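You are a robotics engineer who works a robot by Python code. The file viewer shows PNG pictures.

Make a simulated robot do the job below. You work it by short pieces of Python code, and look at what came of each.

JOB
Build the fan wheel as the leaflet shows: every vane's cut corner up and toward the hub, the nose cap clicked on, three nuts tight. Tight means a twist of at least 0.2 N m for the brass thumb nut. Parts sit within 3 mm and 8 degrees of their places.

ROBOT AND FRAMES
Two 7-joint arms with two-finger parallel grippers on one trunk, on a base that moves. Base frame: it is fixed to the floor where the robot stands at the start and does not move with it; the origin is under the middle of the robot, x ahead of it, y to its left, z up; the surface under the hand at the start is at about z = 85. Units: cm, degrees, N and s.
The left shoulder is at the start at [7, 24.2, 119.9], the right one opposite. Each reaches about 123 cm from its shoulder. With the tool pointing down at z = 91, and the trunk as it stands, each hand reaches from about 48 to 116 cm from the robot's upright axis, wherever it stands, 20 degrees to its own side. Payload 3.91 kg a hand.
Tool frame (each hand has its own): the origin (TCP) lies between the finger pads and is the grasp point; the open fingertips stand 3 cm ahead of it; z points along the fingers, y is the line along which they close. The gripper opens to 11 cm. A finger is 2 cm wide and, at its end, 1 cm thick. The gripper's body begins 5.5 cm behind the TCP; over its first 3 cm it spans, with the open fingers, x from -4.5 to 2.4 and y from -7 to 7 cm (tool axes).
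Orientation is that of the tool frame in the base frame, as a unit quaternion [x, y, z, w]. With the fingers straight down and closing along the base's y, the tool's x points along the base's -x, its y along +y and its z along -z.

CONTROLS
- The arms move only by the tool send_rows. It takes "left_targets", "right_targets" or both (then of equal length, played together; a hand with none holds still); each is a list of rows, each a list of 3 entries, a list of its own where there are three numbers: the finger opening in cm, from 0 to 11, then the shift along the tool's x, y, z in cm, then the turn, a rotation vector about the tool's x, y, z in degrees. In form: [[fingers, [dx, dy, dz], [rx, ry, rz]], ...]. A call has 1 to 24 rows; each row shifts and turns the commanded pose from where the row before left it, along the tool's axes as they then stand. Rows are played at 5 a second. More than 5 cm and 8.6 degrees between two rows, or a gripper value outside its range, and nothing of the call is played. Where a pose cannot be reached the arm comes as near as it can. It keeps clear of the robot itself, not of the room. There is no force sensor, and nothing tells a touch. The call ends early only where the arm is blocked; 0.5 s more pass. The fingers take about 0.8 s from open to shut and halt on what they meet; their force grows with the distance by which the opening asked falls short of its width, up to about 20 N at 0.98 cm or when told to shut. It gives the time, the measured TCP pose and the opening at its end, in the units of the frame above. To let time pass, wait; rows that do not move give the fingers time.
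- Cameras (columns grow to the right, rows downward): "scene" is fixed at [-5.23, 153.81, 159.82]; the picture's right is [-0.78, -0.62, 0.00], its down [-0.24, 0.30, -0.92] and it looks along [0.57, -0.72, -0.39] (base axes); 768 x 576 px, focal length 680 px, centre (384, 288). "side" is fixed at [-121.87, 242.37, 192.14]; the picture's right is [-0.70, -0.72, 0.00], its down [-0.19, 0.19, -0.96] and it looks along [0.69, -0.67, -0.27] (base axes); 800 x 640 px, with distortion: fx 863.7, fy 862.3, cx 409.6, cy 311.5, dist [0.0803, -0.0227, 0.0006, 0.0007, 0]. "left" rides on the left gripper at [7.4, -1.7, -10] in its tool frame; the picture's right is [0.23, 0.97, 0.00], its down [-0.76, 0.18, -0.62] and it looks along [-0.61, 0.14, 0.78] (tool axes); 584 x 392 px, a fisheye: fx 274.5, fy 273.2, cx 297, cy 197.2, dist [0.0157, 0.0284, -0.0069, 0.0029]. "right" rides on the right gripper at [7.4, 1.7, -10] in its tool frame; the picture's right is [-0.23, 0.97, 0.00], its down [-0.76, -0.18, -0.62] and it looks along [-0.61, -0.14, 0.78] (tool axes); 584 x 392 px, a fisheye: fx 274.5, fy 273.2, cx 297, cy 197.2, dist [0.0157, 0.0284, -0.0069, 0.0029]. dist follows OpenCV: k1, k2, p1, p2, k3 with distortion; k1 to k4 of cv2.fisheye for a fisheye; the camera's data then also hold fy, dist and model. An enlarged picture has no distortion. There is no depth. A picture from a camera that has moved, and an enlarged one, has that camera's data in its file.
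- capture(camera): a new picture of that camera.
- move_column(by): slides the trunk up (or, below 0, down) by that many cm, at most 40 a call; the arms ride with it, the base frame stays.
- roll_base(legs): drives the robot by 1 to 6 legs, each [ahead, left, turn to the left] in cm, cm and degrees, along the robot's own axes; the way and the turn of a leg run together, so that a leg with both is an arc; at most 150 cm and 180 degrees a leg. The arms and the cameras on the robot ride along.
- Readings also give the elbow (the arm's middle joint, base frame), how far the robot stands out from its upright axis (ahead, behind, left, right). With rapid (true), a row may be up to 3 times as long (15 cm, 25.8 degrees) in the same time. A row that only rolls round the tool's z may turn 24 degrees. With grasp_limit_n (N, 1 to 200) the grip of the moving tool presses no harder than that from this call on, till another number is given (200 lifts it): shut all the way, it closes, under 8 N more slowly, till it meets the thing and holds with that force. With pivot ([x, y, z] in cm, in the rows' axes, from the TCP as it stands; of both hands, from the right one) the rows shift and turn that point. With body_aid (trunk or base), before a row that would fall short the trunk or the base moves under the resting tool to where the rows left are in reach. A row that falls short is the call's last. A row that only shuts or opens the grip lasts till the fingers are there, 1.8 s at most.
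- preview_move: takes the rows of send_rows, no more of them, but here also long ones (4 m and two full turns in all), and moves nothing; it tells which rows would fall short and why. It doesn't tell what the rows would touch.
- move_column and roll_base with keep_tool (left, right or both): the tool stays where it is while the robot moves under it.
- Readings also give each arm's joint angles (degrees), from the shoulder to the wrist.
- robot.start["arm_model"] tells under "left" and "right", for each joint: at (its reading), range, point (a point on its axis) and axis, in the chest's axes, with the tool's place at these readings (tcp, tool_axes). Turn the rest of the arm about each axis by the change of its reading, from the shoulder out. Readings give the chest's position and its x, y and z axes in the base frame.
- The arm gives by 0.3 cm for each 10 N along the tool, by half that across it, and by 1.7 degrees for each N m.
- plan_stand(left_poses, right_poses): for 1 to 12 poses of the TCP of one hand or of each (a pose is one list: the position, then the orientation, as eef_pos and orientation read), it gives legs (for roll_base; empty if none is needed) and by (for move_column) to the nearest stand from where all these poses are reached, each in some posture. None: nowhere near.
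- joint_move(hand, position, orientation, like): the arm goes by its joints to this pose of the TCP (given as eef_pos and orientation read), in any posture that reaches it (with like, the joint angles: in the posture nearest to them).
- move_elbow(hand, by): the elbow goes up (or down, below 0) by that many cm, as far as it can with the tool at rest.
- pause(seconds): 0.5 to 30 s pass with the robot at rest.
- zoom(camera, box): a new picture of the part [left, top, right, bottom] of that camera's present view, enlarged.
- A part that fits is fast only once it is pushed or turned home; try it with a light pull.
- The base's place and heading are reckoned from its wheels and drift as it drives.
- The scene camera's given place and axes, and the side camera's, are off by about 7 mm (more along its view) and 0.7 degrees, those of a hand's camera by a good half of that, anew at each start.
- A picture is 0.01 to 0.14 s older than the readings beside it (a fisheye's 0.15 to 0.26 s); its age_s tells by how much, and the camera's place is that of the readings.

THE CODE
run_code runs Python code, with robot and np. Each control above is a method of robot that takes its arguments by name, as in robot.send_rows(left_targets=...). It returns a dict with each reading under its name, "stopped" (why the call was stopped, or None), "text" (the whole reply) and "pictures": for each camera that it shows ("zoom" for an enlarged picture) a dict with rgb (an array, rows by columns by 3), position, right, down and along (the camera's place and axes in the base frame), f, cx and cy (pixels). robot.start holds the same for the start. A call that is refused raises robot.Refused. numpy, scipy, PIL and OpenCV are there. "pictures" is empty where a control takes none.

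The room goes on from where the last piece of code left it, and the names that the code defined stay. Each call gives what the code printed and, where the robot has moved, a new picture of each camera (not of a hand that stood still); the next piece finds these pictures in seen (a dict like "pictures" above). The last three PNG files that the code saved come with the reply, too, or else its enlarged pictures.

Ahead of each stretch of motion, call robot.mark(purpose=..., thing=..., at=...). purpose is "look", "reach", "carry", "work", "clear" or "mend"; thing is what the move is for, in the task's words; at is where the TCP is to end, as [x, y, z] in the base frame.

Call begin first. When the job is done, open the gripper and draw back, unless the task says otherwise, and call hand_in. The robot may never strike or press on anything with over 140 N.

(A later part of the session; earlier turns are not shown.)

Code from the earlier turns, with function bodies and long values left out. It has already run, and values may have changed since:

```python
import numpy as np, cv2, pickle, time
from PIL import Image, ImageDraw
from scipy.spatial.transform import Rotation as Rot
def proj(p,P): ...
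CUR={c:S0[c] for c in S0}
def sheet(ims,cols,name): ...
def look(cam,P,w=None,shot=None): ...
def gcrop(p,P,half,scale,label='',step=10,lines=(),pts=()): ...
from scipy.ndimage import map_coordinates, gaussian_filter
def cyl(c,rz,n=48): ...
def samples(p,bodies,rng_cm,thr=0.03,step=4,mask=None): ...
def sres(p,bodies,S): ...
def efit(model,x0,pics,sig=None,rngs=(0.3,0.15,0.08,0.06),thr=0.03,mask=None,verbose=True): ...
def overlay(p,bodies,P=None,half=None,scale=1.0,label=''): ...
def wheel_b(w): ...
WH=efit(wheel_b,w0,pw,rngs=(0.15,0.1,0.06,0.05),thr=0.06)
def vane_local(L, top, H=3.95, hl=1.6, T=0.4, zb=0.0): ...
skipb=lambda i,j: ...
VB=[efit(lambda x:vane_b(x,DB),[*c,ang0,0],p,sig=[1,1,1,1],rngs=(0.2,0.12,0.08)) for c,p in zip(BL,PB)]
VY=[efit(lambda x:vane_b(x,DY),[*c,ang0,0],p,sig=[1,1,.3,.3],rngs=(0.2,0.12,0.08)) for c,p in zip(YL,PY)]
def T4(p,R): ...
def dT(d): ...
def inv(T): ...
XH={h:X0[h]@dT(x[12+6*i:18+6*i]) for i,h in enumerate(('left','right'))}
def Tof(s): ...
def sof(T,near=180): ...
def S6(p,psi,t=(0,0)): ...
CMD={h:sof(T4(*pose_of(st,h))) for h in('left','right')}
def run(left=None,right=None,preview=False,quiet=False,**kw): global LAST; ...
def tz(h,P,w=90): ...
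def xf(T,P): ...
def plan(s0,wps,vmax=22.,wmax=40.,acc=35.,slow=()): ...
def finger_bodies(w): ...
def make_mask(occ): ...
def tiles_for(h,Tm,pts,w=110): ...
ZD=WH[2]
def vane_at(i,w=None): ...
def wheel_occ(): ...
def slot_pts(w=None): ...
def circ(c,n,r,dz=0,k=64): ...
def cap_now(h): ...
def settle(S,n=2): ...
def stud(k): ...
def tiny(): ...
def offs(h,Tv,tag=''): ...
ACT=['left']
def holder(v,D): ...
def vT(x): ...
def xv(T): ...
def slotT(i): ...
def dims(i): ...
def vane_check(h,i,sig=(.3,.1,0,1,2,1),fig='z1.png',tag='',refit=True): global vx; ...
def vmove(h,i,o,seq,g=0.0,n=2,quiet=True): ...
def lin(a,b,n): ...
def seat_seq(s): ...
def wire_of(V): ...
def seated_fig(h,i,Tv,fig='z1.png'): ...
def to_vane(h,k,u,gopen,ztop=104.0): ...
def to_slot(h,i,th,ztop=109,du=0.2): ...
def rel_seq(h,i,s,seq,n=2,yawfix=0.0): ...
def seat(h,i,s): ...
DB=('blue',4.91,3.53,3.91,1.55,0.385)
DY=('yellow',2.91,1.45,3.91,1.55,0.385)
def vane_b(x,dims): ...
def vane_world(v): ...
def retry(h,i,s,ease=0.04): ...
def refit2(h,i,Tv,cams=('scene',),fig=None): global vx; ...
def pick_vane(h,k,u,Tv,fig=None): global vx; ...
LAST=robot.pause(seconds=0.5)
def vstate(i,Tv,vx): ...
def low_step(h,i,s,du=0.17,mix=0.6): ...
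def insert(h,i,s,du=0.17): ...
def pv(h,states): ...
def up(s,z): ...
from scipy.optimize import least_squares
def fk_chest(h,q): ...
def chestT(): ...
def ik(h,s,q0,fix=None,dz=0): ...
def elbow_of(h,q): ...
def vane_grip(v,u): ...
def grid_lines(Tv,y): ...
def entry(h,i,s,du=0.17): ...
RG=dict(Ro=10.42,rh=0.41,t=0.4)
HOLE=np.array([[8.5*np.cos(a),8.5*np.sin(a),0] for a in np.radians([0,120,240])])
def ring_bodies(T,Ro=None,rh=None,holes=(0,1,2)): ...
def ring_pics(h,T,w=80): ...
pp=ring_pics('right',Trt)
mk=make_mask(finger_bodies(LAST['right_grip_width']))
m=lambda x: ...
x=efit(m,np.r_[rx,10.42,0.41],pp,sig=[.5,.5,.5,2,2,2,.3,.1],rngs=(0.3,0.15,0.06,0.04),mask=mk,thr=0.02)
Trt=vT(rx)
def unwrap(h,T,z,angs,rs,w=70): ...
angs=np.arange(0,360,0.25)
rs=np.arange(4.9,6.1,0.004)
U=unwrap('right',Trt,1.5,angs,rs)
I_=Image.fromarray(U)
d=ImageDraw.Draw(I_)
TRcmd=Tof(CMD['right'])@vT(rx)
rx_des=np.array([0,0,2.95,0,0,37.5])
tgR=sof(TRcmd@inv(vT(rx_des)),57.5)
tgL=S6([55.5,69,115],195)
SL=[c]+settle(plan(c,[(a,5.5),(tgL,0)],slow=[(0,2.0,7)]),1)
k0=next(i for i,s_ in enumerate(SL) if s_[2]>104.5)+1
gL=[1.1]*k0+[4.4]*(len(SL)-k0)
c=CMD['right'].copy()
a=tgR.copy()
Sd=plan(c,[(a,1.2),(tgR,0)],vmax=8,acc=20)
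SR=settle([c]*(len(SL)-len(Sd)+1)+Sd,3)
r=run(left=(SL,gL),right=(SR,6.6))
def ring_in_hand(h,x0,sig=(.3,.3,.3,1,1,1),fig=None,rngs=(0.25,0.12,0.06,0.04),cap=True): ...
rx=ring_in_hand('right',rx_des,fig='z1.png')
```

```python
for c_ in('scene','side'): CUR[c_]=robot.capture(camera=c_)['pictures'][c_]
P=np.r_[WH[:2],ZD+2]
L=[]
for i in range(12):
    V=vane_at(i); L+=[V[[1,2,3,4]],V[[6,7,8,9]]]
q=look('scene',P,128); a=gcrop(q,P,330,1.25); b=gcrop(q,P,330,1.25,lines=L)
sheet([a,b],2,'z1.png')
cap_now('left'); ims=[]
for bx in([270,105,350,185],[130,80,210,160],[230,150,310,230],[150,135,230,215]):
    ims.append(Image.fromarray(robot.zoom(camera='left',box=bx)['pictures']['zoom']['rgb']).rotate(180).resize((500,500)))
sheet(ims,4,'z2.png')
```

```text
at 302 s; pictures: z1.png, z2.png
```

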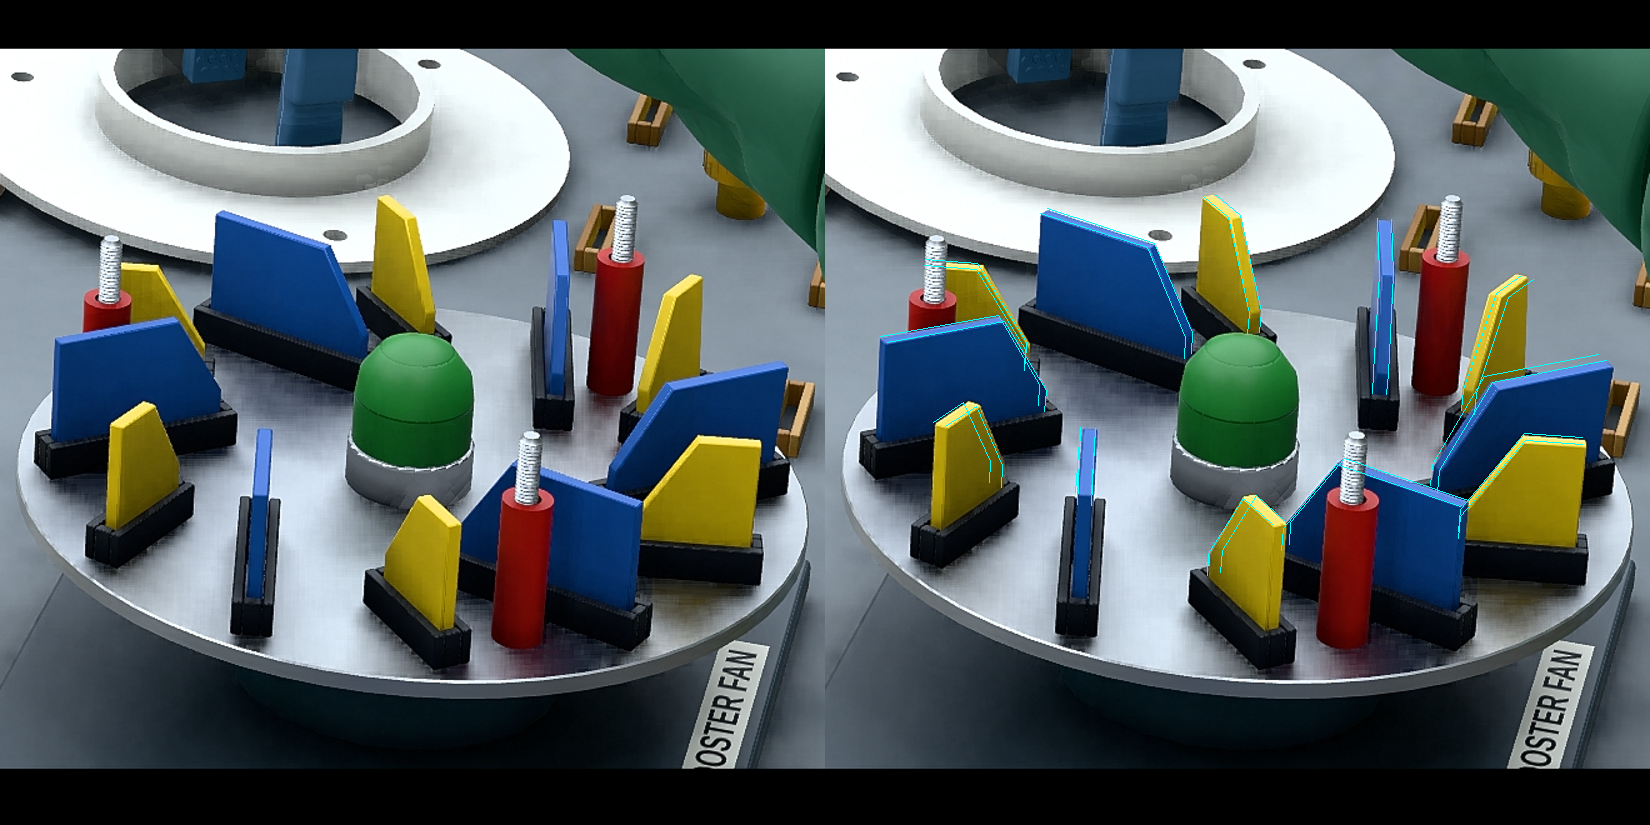

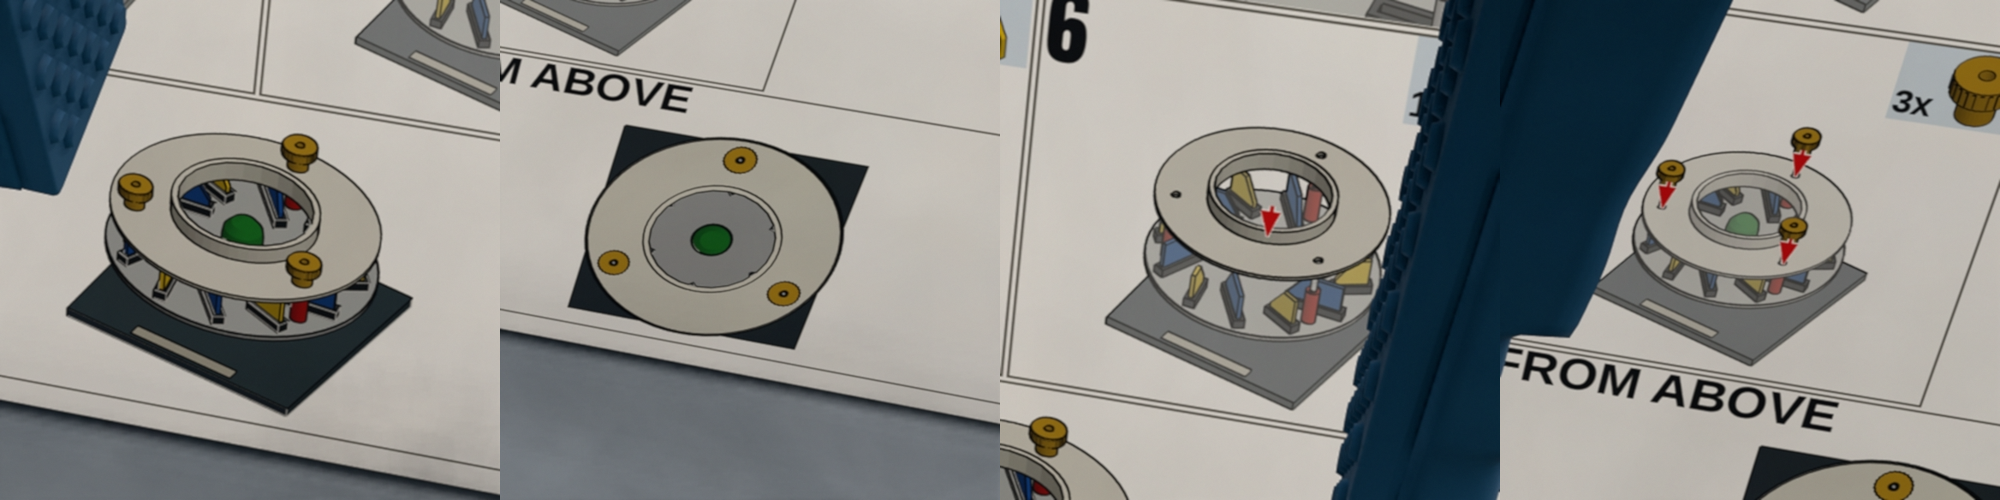

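```python
i=3; D=dims(i); V=vane_local(*D[1:],zb=1.05)
P=xf(slotT(i),[0,0,2.5]); pp=[look('scene',P),look('side',P)]
occ=[vane_at(j) for j in range(12) if j!=i]+[cyl(stud(k)[:2],[(0.65,ZD),(0.65,ZD+4)],12) for k in range(3)]
m=lambda x:[(xf(slotT(i)@dT(x),V),D[0],{'skip':skipb})]
x=efit(m,np.zeros(6),pp,sig=[.1,.03,.03,6,.5,.5],rngs=(0.4,0.2,0.1,0.05),mask=make_mask(occ),thr=0.02); print(x,'centre shift',xf(dT(x),[0,0,1.95])-[0,0,1.95],'top',xf(dT(x),[0,0,3.9])-[0,0,3.9])
W=m(x)[0][0]; L=[W[[0,1,2,3,4]],W[[5,6,7,8,9]]]
sheet([gcrop(pp[0],P,110,3,lines=L),gcrop(pp[1],P,66,5,lines=L)],2,'z1.png')
```

```text
n [54, 22] med|r| 0.19 inl 0.99
[ 0.046 -0.001  0.002 -5.079  0.023  0.034] centre shift [ 0.047  0.171 -0.005] top [ 0.047  0.344 -0.013]
at 302 s; pictures: z1.png
```

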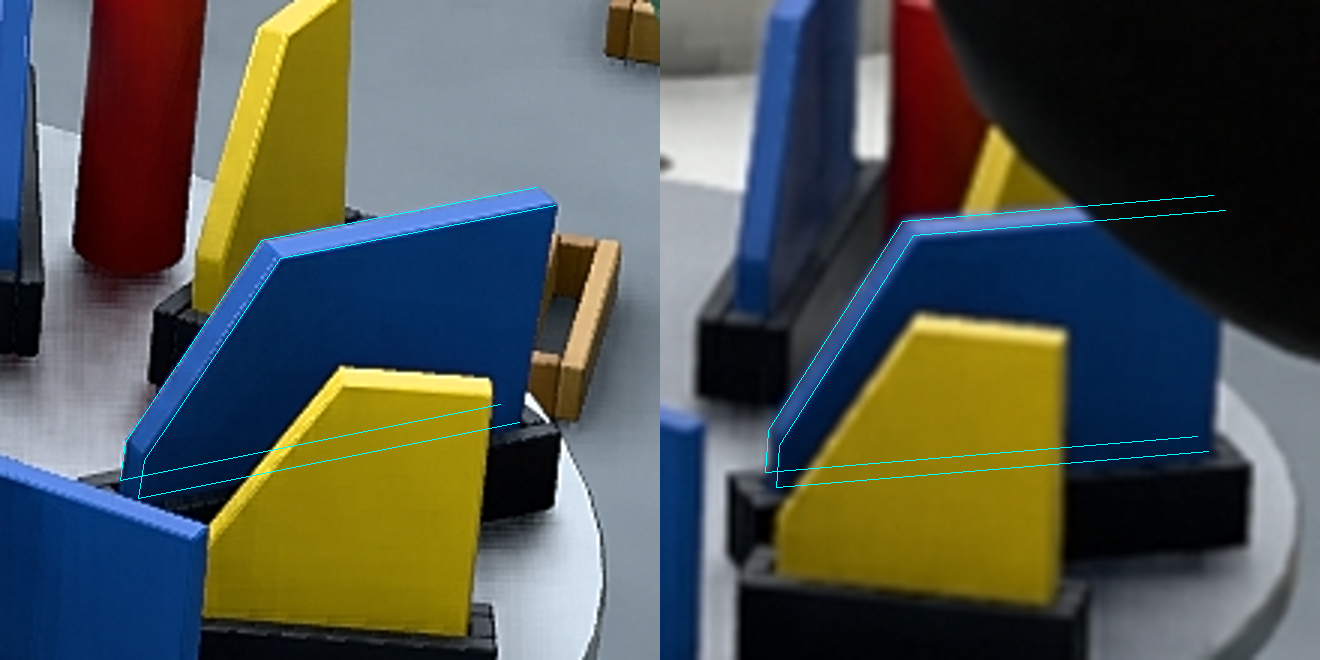

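```python
ACT[0]='right'
c=CMD['right'].copy(); d=Tof(c)[:3,:3]@np.array([rx[0],rx[1],(rx[2]-2.95)*0.9]); t=c+np.r_[d,0,0,0]
robot.mark(purpose='reach',thing='ring',at=list(t[:3]))
r=run(right=([c+(t-c)*0.6,t,t,t,t,t],[7.0,7.35,7.7,8.3,9.0,9.0]))
rx=ring_in_hand('right',rx_des,fig='z1.png')
```

```text
6 rows
right meas [74.34  13.28  89.7   54.514  1.108 -2.651] -cmd [-0.036 -0.041  0.241 -0.516  0.3   -0.177] w 8.3 J [88.6, 15.6, -99.5, 94.8, -95.0, 78.4, 25.3] elbow [60.04, -35.46, 118.06]
t 308.0 stopped None chest [0.96, 0.55, 119.73]
n [205, 69, 91, 148, 149, 166, 162] med|r| 0.36 inl 1.00
 ring in hand [ 0.137 -0.023  2.962 -0.247 -0.15  37.11 ]
at 312 s; pictures: scene, right, side, z1.png
```

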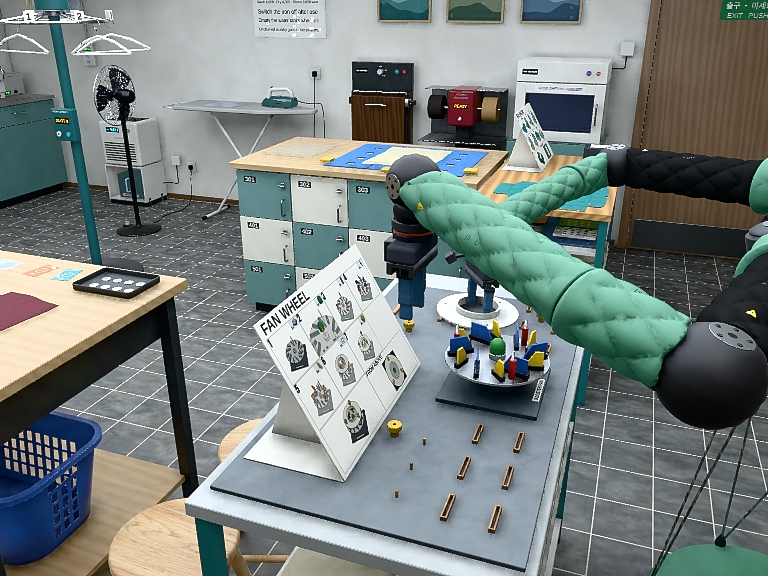

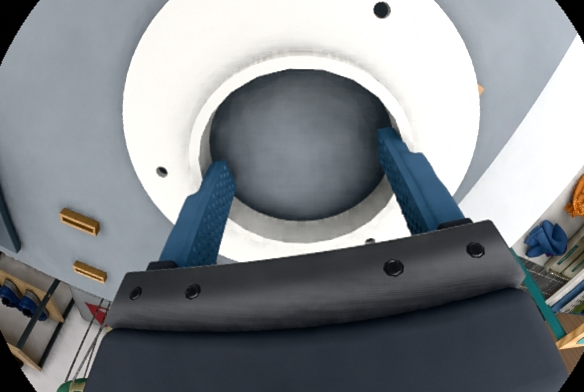

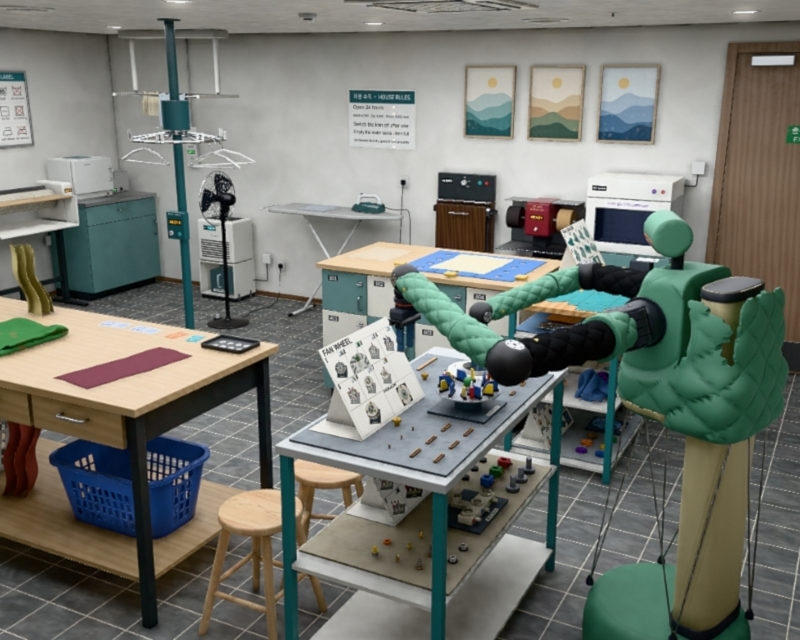

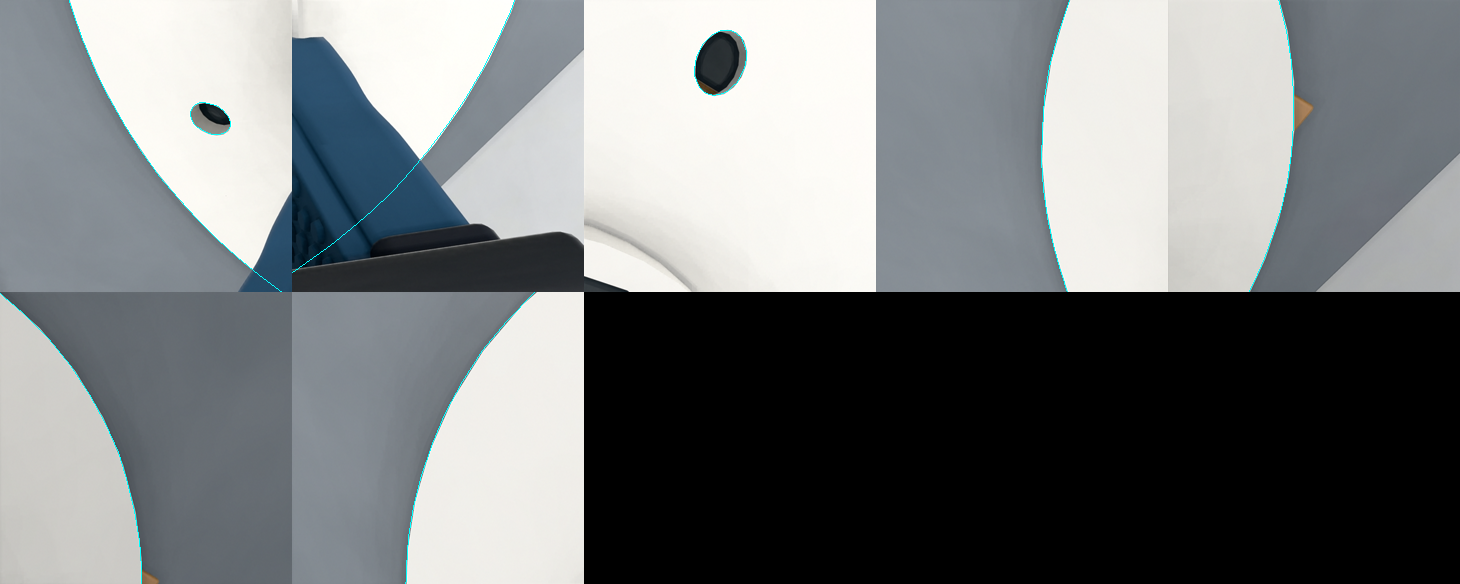

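```python
c=CMD['right'].copy(); t=c+[0,0,2.2,0,0,0]
robot.mark(purpose='carry',thing='ring',at=[WH[0],WH[1],100.4])
S=settle([c+(t-c)*k for k in(0.02,0.1,0.3,0.6,0.87,1)],3)
r=run(right=(S,9.6))
rx=ring_in_hand('right',rx,fig='z1.png')
```

```text
9 rows
right meas [74.49  13.26  91.77  54.668  1.161 -2.496] -cmd [ 0.114 -0.061  0.111 -0.361  0.353 -0.022] w 8.36 J [89.7, 15.8, -98.5, 95.3, -93.9, 79.6, 25.4] elbow [60.13, -35.23, 119.27]
t 320.1 stopped None chest [0.97, 0.55, 119.73]
n [205, 71, 91, 147, 148, 166, 163] med|r| 0.37 inl 1.00
 ring in hand [ 0.135 -0.014  2.963 -0.268 -0.211 37.152]
at 324 s; pictures: scene, right, side, z1.png
```

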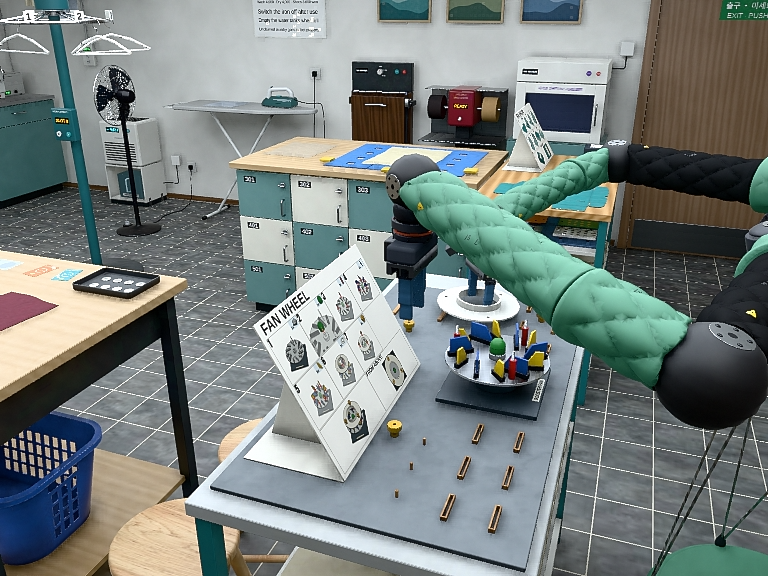

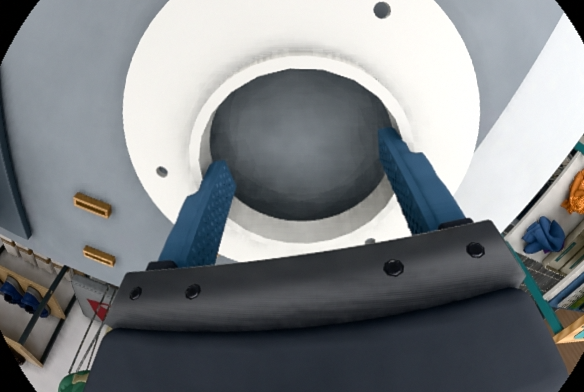

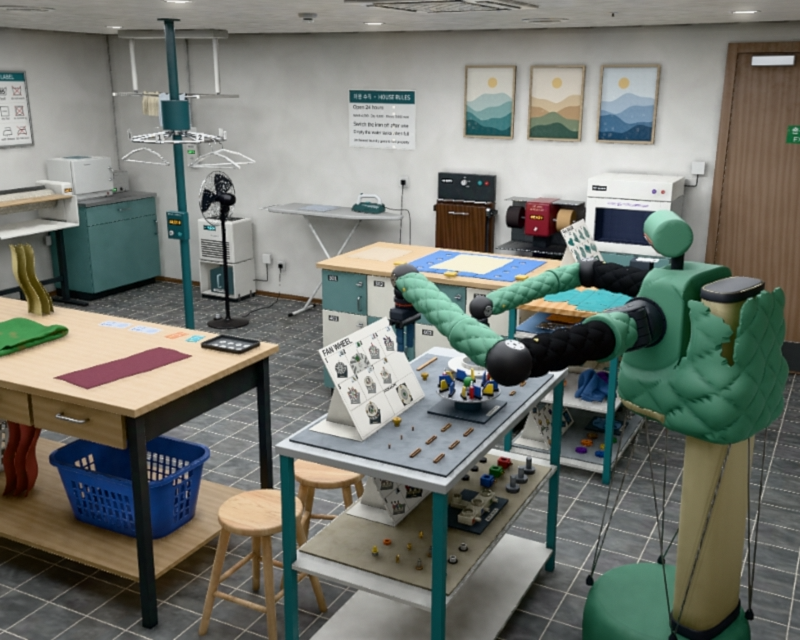

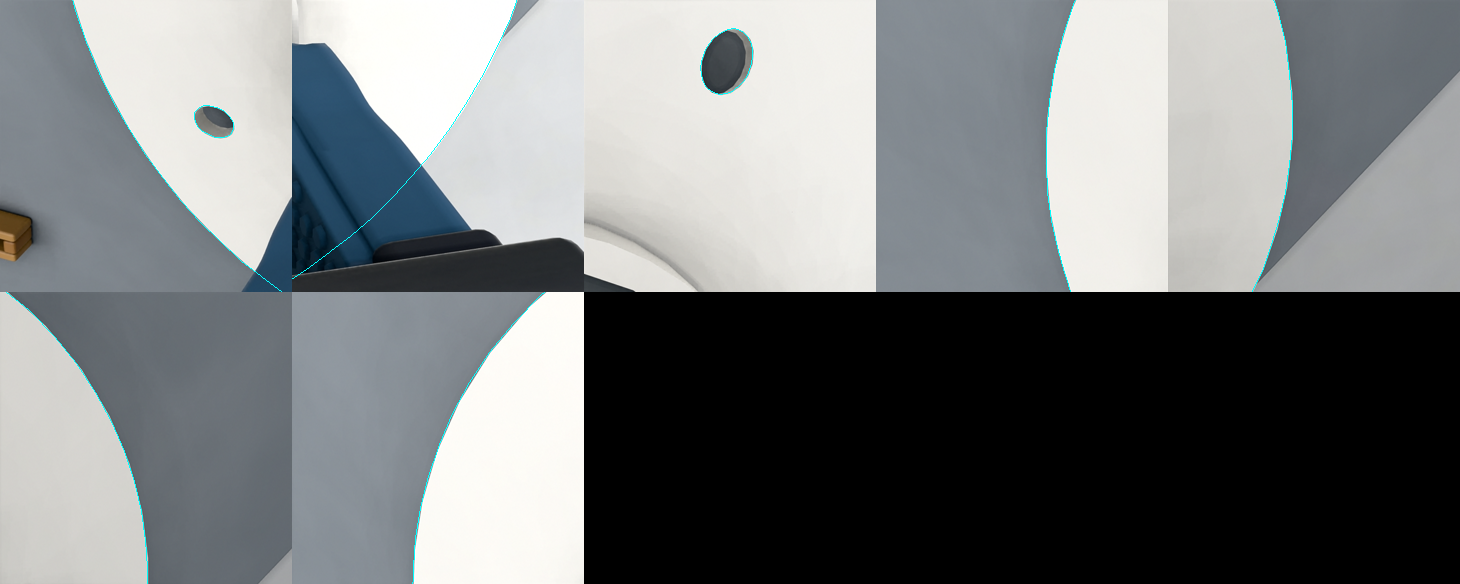

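```python
SA=np.degrees(np.arctan2(*(stud(0)[:2]-WH[:2])[::-1])); print(SA,[stud(k) for k in range(3)])
def ringT(z,dx=0,dy=0,da=0): return T4([WH[0]+dx,WH[1]+dy,z],Rot.from_euler('z',SA+da,degrees=True).as_matrix())
ORG=np.array([-0.15,0.19,0.45,-0.15,0.0,-0.2])
tg=sof(ringT(100.25)@inv(vT(rx)),55)-ORG; print(tg)
c=CMD['right'].copy(); a=c.copy(); a[2]=105.5; b=tg.copy(); b[2]=105.5
S=plan(c,[(a,10),(b,2.4),(tg,0)],vmax=18,acc=25,slow=[(1,1.5,4)])
r=run(right=(S,9.6),preview=True); assert 'every row' in r['text']
robot.mark(purpose='carry',thing='ring',at=list(tg[:3]-[0,0,2.8]))
r=run(right=(S,9.6))
rx=ring_in_hand('right',rx,rngs=(0.1,0.05,0.04)); tiny()
```

```text
18.206166240064178 [array([60.765, 45.542, 98.9  ]), array([46.354, 48.551, 98.9  ]), array([50.953, 34.565, 98.9  ])]
[ 52.775  42.559 102.763  55.509   0.335   0.192]
19 rows: every row is in reach
19 rows
right meas [ 52.86   42.68  102.86   55.181   0.252   0.261] -cmd [ 0.085  0.121  0.097 -0.328 -0.083  0.069] w 8.35 J [96.6, -13.4, -92.2, 88.3, -83.8, 85.8, 46.3] elbow [58.08, -7.97, 125.49]
t 331.4 stopped None chest [0.82, 0.84, 119.49]
n [206, 70, 85, 147, 150, 167, 163] med|r| 0.35 inl 0.99
 ring in hand [ 0.135 -0.013  2.966 -0.265 -0.233 37.167]
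at 336 s; pictures: scene, right, side, z1.png
```

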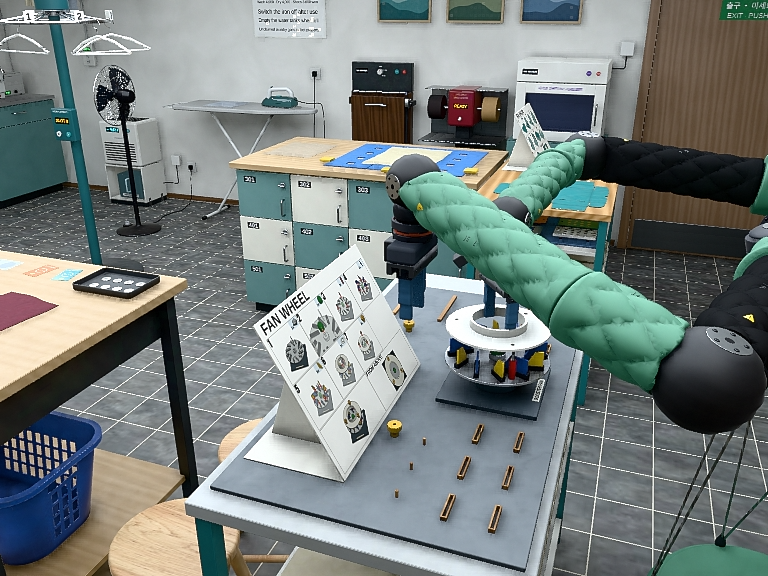

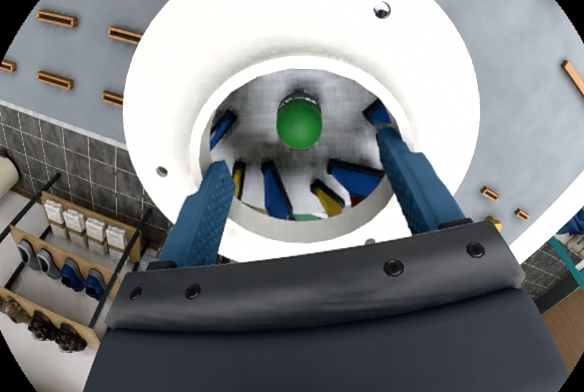

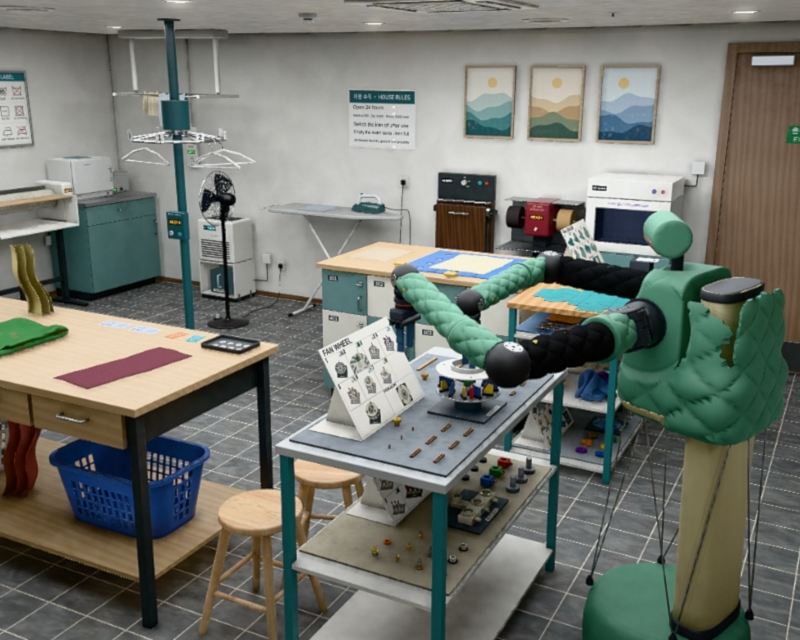

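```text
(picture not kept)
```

```python
def ring_hidden(Tring,C,X,mg=0.12):
    Ti=inv(Tring); c=xf(Ti,C); x=xf(Ti,X)
    if x[2]>-0.39: return False
    rr=[np.linalg.norm((c+(x-c)*(z-c[2])/(x[2]-c[2]))[:2]) for z in(1.6,0,-0.4)]
    return not(max(rr)<5.16-mg or min(rr[1:])>10.4+mg and rr[0]>5.7+mg)
HOLD=[holder(v,DB) for v in VB]+[holder(v,DY) for v in VY]
def see_ring(h='right',use=('hand','scene','side'),fig=None,o=None,rngs=(0.3,0.15,0.08,0.05),holders=True):
    cap_now(h); Tm=Tof(CMD[h]+(ORG if o is None else o)); Trt=vT(rx); w=LAST[h+'_grip_width']
    stat=wheel_b(WH)+(HOLD if holders else [])
    pts=np.vstack([slot_pts()]+([b[0].mean(0) for b in HOLD] if holders else [])); C=xf(Tm,XH[h][:3,3])
    pts=np.array([p for p in pts if not ring_hidden(Tm@Trt,C,p,-0.3)])
    hp=tiles_for(h,Tm,pts,100) if 'hand' in use else []
    fp=[]
    for c_ in('scene','side'):
        if c_ in use: CUR[c_]=robot.capture(camera=c_)['pictures'][c_]; fp.append(look(c_,xf(Tm@Trt,[0,0,-2])))
    x=np.zeros(6); sig=np.array([.3,.3,.15,.3,.3,.5])
    mh=lambda x:[(xf(inv(Tm@dT(x)),b[0]),)+tuple(b[1:]) for b in stat]
    mf=lambda x:ring_bodies(Tm@dT(x)@Trt)
    for rg in rngs:
        T=Tm@dT(x); Ti=inv(T); m0=make_mask(finger_bodies(w)+[xf(Ti,V) for V in wheel_occ()])
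        mk=lambda p,X,m:ring_hidden(Trt,p['position'],X) or m0(p,X,m)
        m1=make_mask([xf(T,V) for V in finger_bodies(w)]+[xf(T@Trt,cyl([0,0],[(5.75,0),(5.75,1.6)],24))])
        B=mh(x); SH=[samples(p,B,rg,0.04,mask=mk) for p in hp]
        B=mf(x); SF=[samples(p,B,rg,0.03,mask=m1) for p in fp]
        # rim: keep only the top edge (far side) and holes
        SF=[S[(S[:,0]>0)|((S[:,1]<96)&(S[:,2]<96))] for S in SF]
        def f(y):
            Bh=mh(y); Bf=mf(y)
            return np.concatenate([sres(p,Bh,S) for p,S in zip(hp,SH) if len(S)]+[sres(p,Bf,S) for p,S in zip(fp,SF) if len(S)]+[y/sig*3])
        x=least_squares(f,x,loss='cauchy',f_scale=max(1.0,rg*12)).x
    r=f(x)[:-6]; T=Tm@dT(x)
    print(use,'n',[len(S) for S in SH+SF],'med %.2f inl %.2f'%(np.median(np.abs(r)),np.mean(np.abs(r)<1.5)))
    if fig: sheet([overlay(p,mh(x),scale=0.6) for p in hp]+[overlay(p,mf(x),scale=0.45) for p in fp],4,fig)
    return T
def ring_err(T):
    E=inv(ringT(0))@T@vT(rx); Hs=xf(T@vT(rx),HOLE+[0,0,-0.4]); d=Hs-np.array([stud(k) for k in range(3)])
    e=np.r_[(T@vT(rx))[:3,3]-[WH[0],WH[1],0],np.degrees(np.arctan2(E[1,0],E[0,0]))]
    print(' centre',e,' holes-studs',d.round(3).tolist()); return e,d
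TvR=see_ring(fig='z1.png'); ring_err(TvR); offs('right',TvR,'ring')
ring_err(see_ring(use=('hand',))); ring_err(see_ring(use=('hand',),holders=False)); ring_err(see_ring(use=('scene','side')))
```

```text
('hand', 'scene', 'side') n [174, 111, 52, 80, 321, 199, 75, 127, 45] med 0.30 inl 0.96
 centre [  0.247   0.039 100.211  -0.24 ]  holes-studs [[0.255, 0.004, 0.856], [0.268, 0.065, 0.944], [0.209, 0.046, 0.934]]
 off ring [ 0.114  0.233  0.415 -0.376 -0.067  0.149]
('hand',) n [183, 174, 53, 86, 321, 200, 74] med 0.33 inl 0.95
 centre [  0.253   0.039 100.206  -0.252]  holes-studs [[0.261, 0.003, 0.843], [0.275, 0.066, 0.943], [0.213, 0.046, 0.933]]
('hand',) n [178, 162, 122, 74] med 0.42 inl 0.90
 centre [  0.234   0.039 100.227  -0.253]  holes-studs [[0.244, 0.003, 0.891], [0.258, 0.066, 0.947], [0.196, 0.046, 0.942]]
('scene', 'side') n [126, 45] med 0.16 inl 1.00
 centre [  0.176   0.114 100.256  -0.244]  holes-studs [[0.186, 0.079, 0.917], [0.199, 0.141, 0.983], [0.139, 0.121, 0.968]]
at 357 s; pictures: z1.png
```

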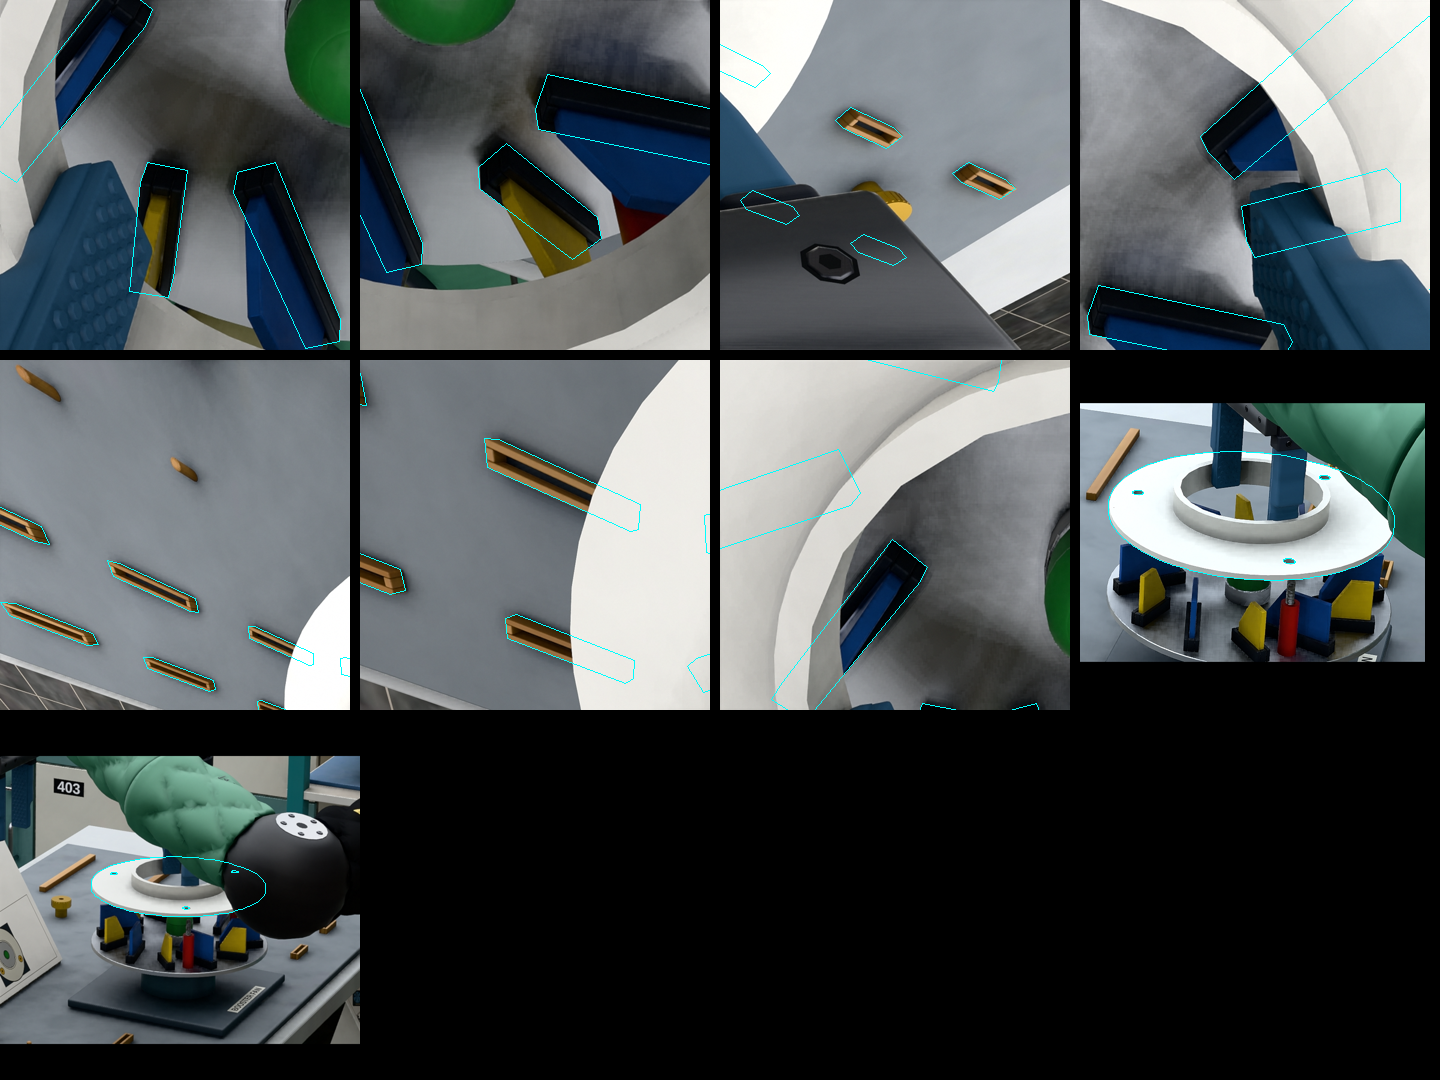

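```python
def hole_fig(T,fig='z2.png'):
    Trt=vT(rx); Ti=inv(T); ims=[]
    for k in(0,1):
        P=xf(Trt,HOLE[k]); q=tz('right',P,40); s_=stud(k)
        L=[xf(Ti,circ(s_,[0,0,1],0.18)),xf(Ti,circ(s_,[0,0,1],0.3,-0.14)),xf(Trt,circ(HOLE[k],[0,0,1],0.4)),xf(Trt,circ(HOLE[k],[0,0,1],0.4,-0.4))]
        ims+=[gcrop(q,P,170,1.2),gcrop(q,P,170,1.2,lines=L)]
    sheet(ims,4,fig)
def ring_step(T,z,frac=1.0,dx=0,dy=0):
    d=sof(ringT(z,dx,dy)@inv(vT(rx)),55)-sof(T,55); d[[0,1,3]]*=frac; d[4:]*=0.6; return d
d=ring_step(TvR,99.48,0.85); print(d); c=CMD['right'].copy()
robot.mark(purpose='work',thing='ring',at=list((c+d)[:3]-[0,0,2]))
r=run(right=([c+d*k for k in(0.3,0.65,0.9,1)],9.6))
ORG=sof(TvR,55)-c
TvR=see_ring(rngs=(0.2,0.1,0.05),use=('hand','scene')); e,dd=ring_err(TvR); hole_fig(TvR)
```

```text
[-0.226 -0.037 -0.732  0.205  0.046 -0.221]
4 rows
right meas [ 52.78   42.41  102.2    55.795   0.619  -0.191] -cmd [ 0.23  -0.112  0.169  0.081  0.238 -0.162] w 8.36 J [96.3, -13.4, -92.7, 89.1, -84.6, 85.2, 46.5] elbow [58.45, -8.2, 125.14]
t 358.3 stopped None chest [0.83, 0.85, 119.49]
('hand', 'scene') n [110, 70, 51, 310, 210, 66, 117, 59, 128] med 0.30 inl 0.96
 centre [-0.096 -0.057 99.482  0.252]  holes-studs [[-0.108, -0.021, 0.183], [-0.121, -0.084, 0.203], [-0.059, -0.064, 0.16]]
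at 367 s; pictures: scene, right, side, z2.png
```

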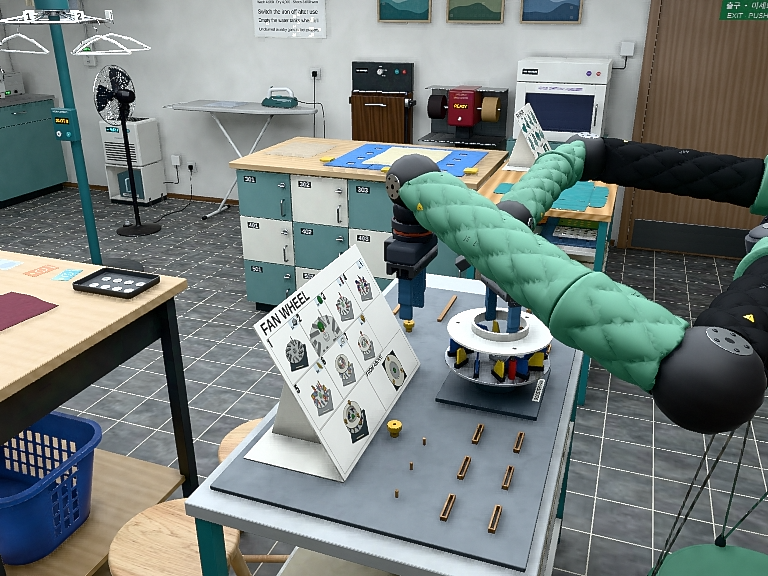

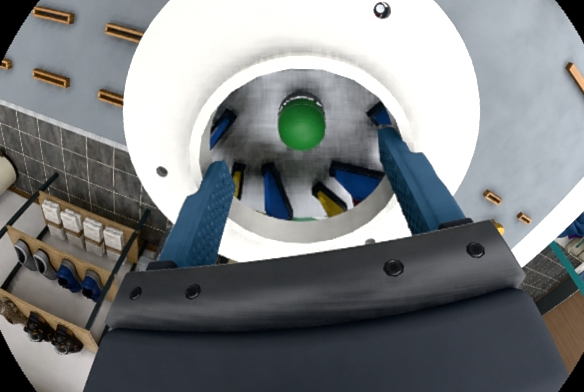

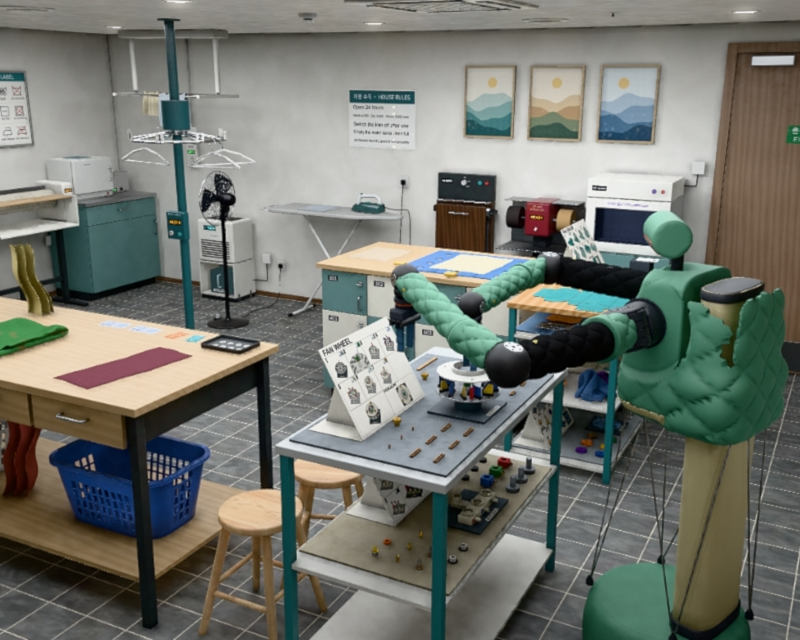

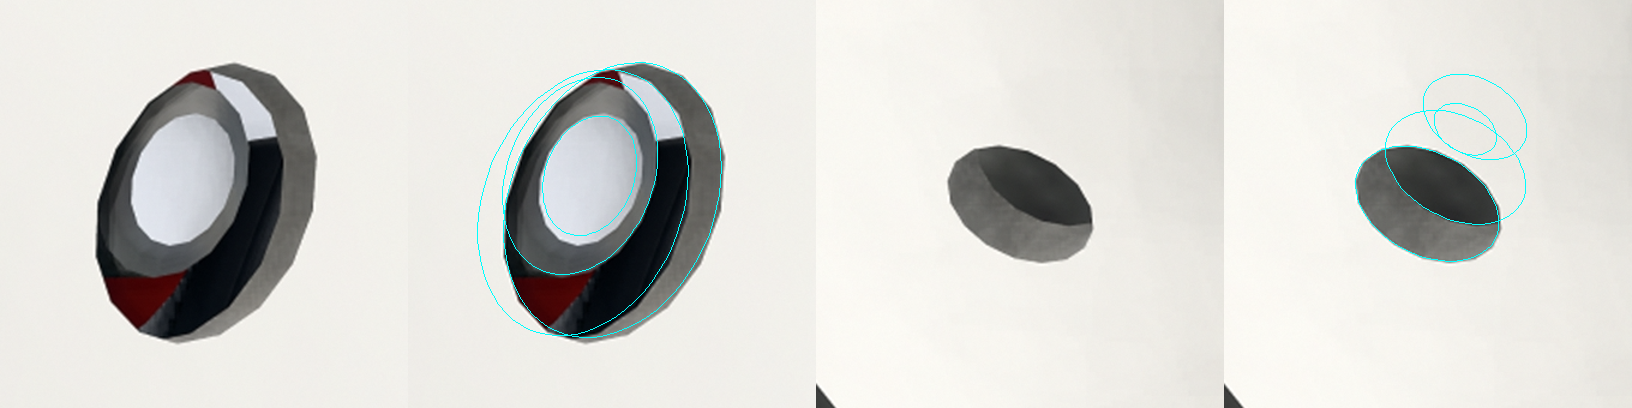

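```python
d=ring_step(TvR,98.98,0.7); d[4:]=0; print(d); c=CMD['right'].copy()
lat=d*[1,1,0,1,0,0]; dz=d*[0,0,1,0,0,0]
r=run(right=([c+lat*a+dz*b for a,b in((0.6,0.1),(1,0.3),(1,0.5),(1,0.7),(1,0.87),(1,1))],9.6))
ORG=sof(TvR,55)-c
TvR=see_ring(rngs=(0.2,0.1,0.05),use=('hand','scene')); e,dd=ring_err(TvR); offs('right',TvR); hole_fig(TvR)
```

```text
[ 0.065  0.046 -0.501 -0.177  0.     0.   ]
6 rows
right meas [ 52.68   42.53  101.72   55.795   0.566  -0.089] -cmd [ 0.066 -0.039  0.191  0.258  0.184 -0.06 ] w 8.36 J [96.0, -13.4, -93.0, 88.9, -84.8, 84.9, 46.3] elbow [58.31, -8.18, 124.88]
t 370.1 stopped None chest [0.82, 0.85, 119.49]
('hand', 'scene') n [125, 76, 72, 37, 305, 211, 59, 61, 144] med 0.34 inl 0.94
 centre [ 0.006 -0.009 99.032  0.247]  holes-studs [[-0.006, 0.027, -0.27], [-0.018, -0.035, -0.249], [0.042, -0.015, -0.287]]
 off  [0.019 0.164 0.468 0.083 0.101 0.057]
at 379 s; pictures: scene, right, side, z2.png
```

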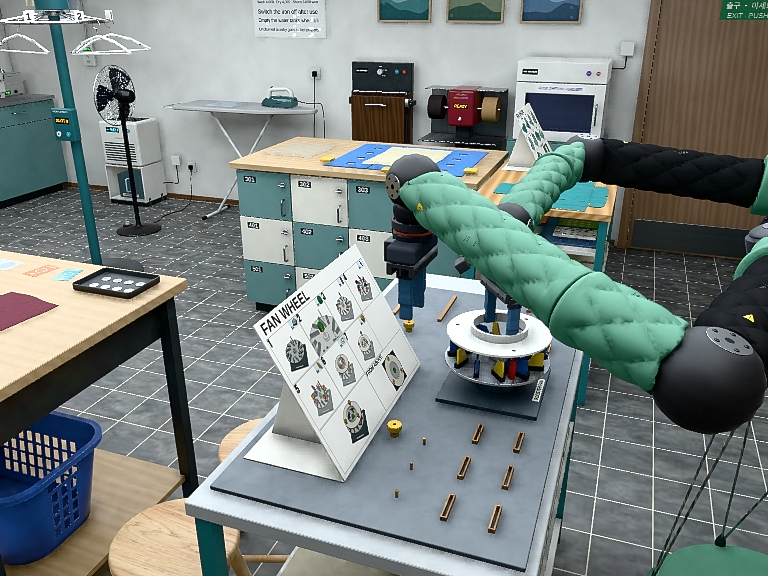

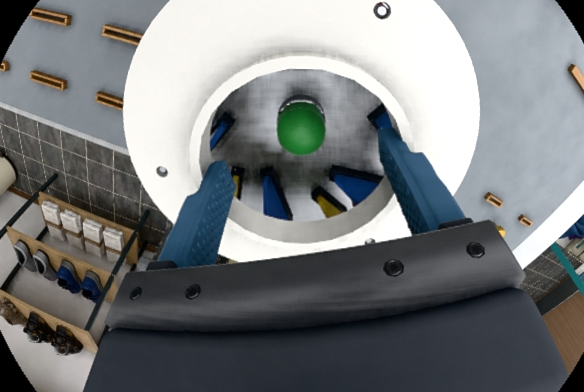

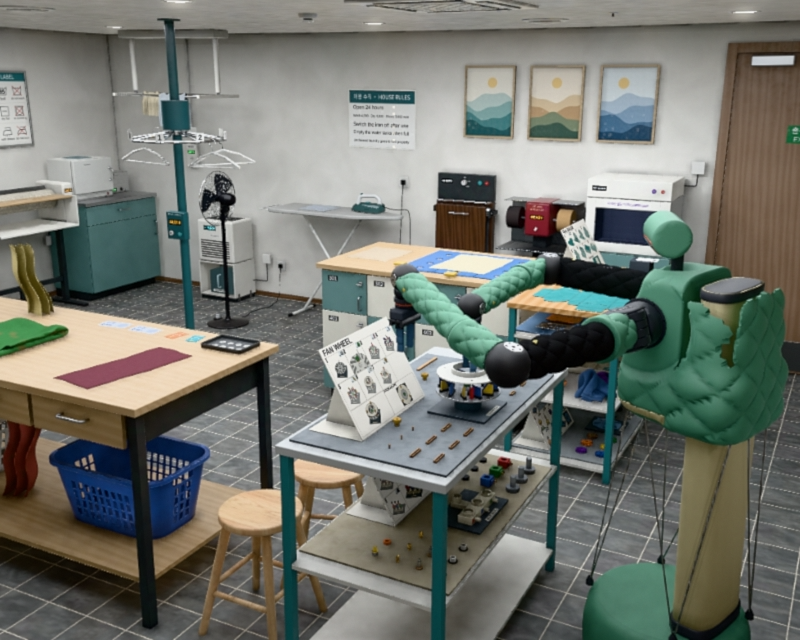

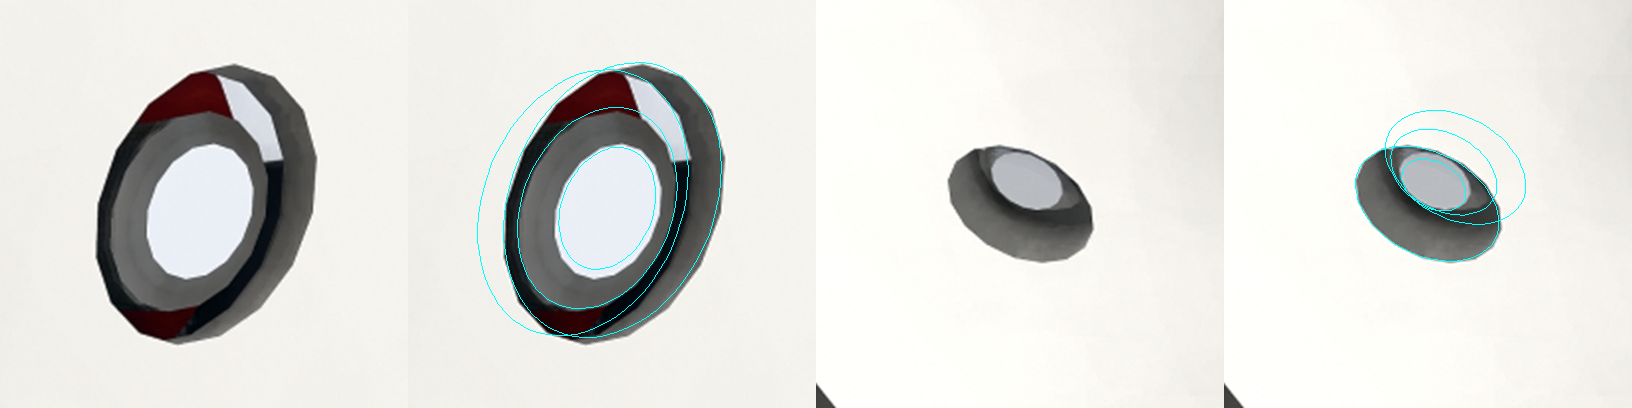

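```python
c=CMD['right'].copy(); dz=np.array([0,0,97.42-e[2],-0.08,0,0])
r=run(right=([c+dz*b for b in(0.1,0.28,0.5,0.7,0.85,0.95,1)],9.6))
ORG=sof(TvR,55)-c
rx_b=rx.copy(); rx=ring_in_hand('right',rx,rngs=(0.1,0.05,0.04))
TvR=see_ring(rngs=(0.2,0.1,0.05),use=('hand','scene')); e,dd=ring_err(TvR); offs('right',TvR)
P=np.r_[WH[:2],ZD+3]; q=look('scene',P,128); sheet([gcrop(q,P,330,1.4)],1,'z1.png')
```

```text
7 rows
right meas [ 52.8    42.48  100.37   55.026   0.512   0.008] -cmd [ 0.186 -0.089  0.452 -0.431  0.131  0.037] w 8.36 J [95.2, -13.6, -93.9, 88.7, -85.4, 84.2, 46.8] elbow [58.27, -7.9, 124.08]
t 382.0 stopped None chest [0.82, 0.84, 119.49]
n [199, 70, 66, 146, 148, 167, 164] med|r| 0.33 inl 0.99
 ring in hand [ 0.124 -0.015  2.973 -0.333 -0.329 37.22 ]
('hand', 'scene') n [61, 41, 36, 279, 254, 22, 163] med 0.29 inl 0.98
 centre [ 0.01   0.055 97.523 -0.281]  holes-studs [[0.023, 0.015, -1.788], [0.038, 0.086, -1.762], [-0.031, 0.063, -1.78]]
 off  [ 0.029  0.236  0.577 -0.312  0.115  0.057]
at 394 s; pictures: scene, right, side, z1.png
```

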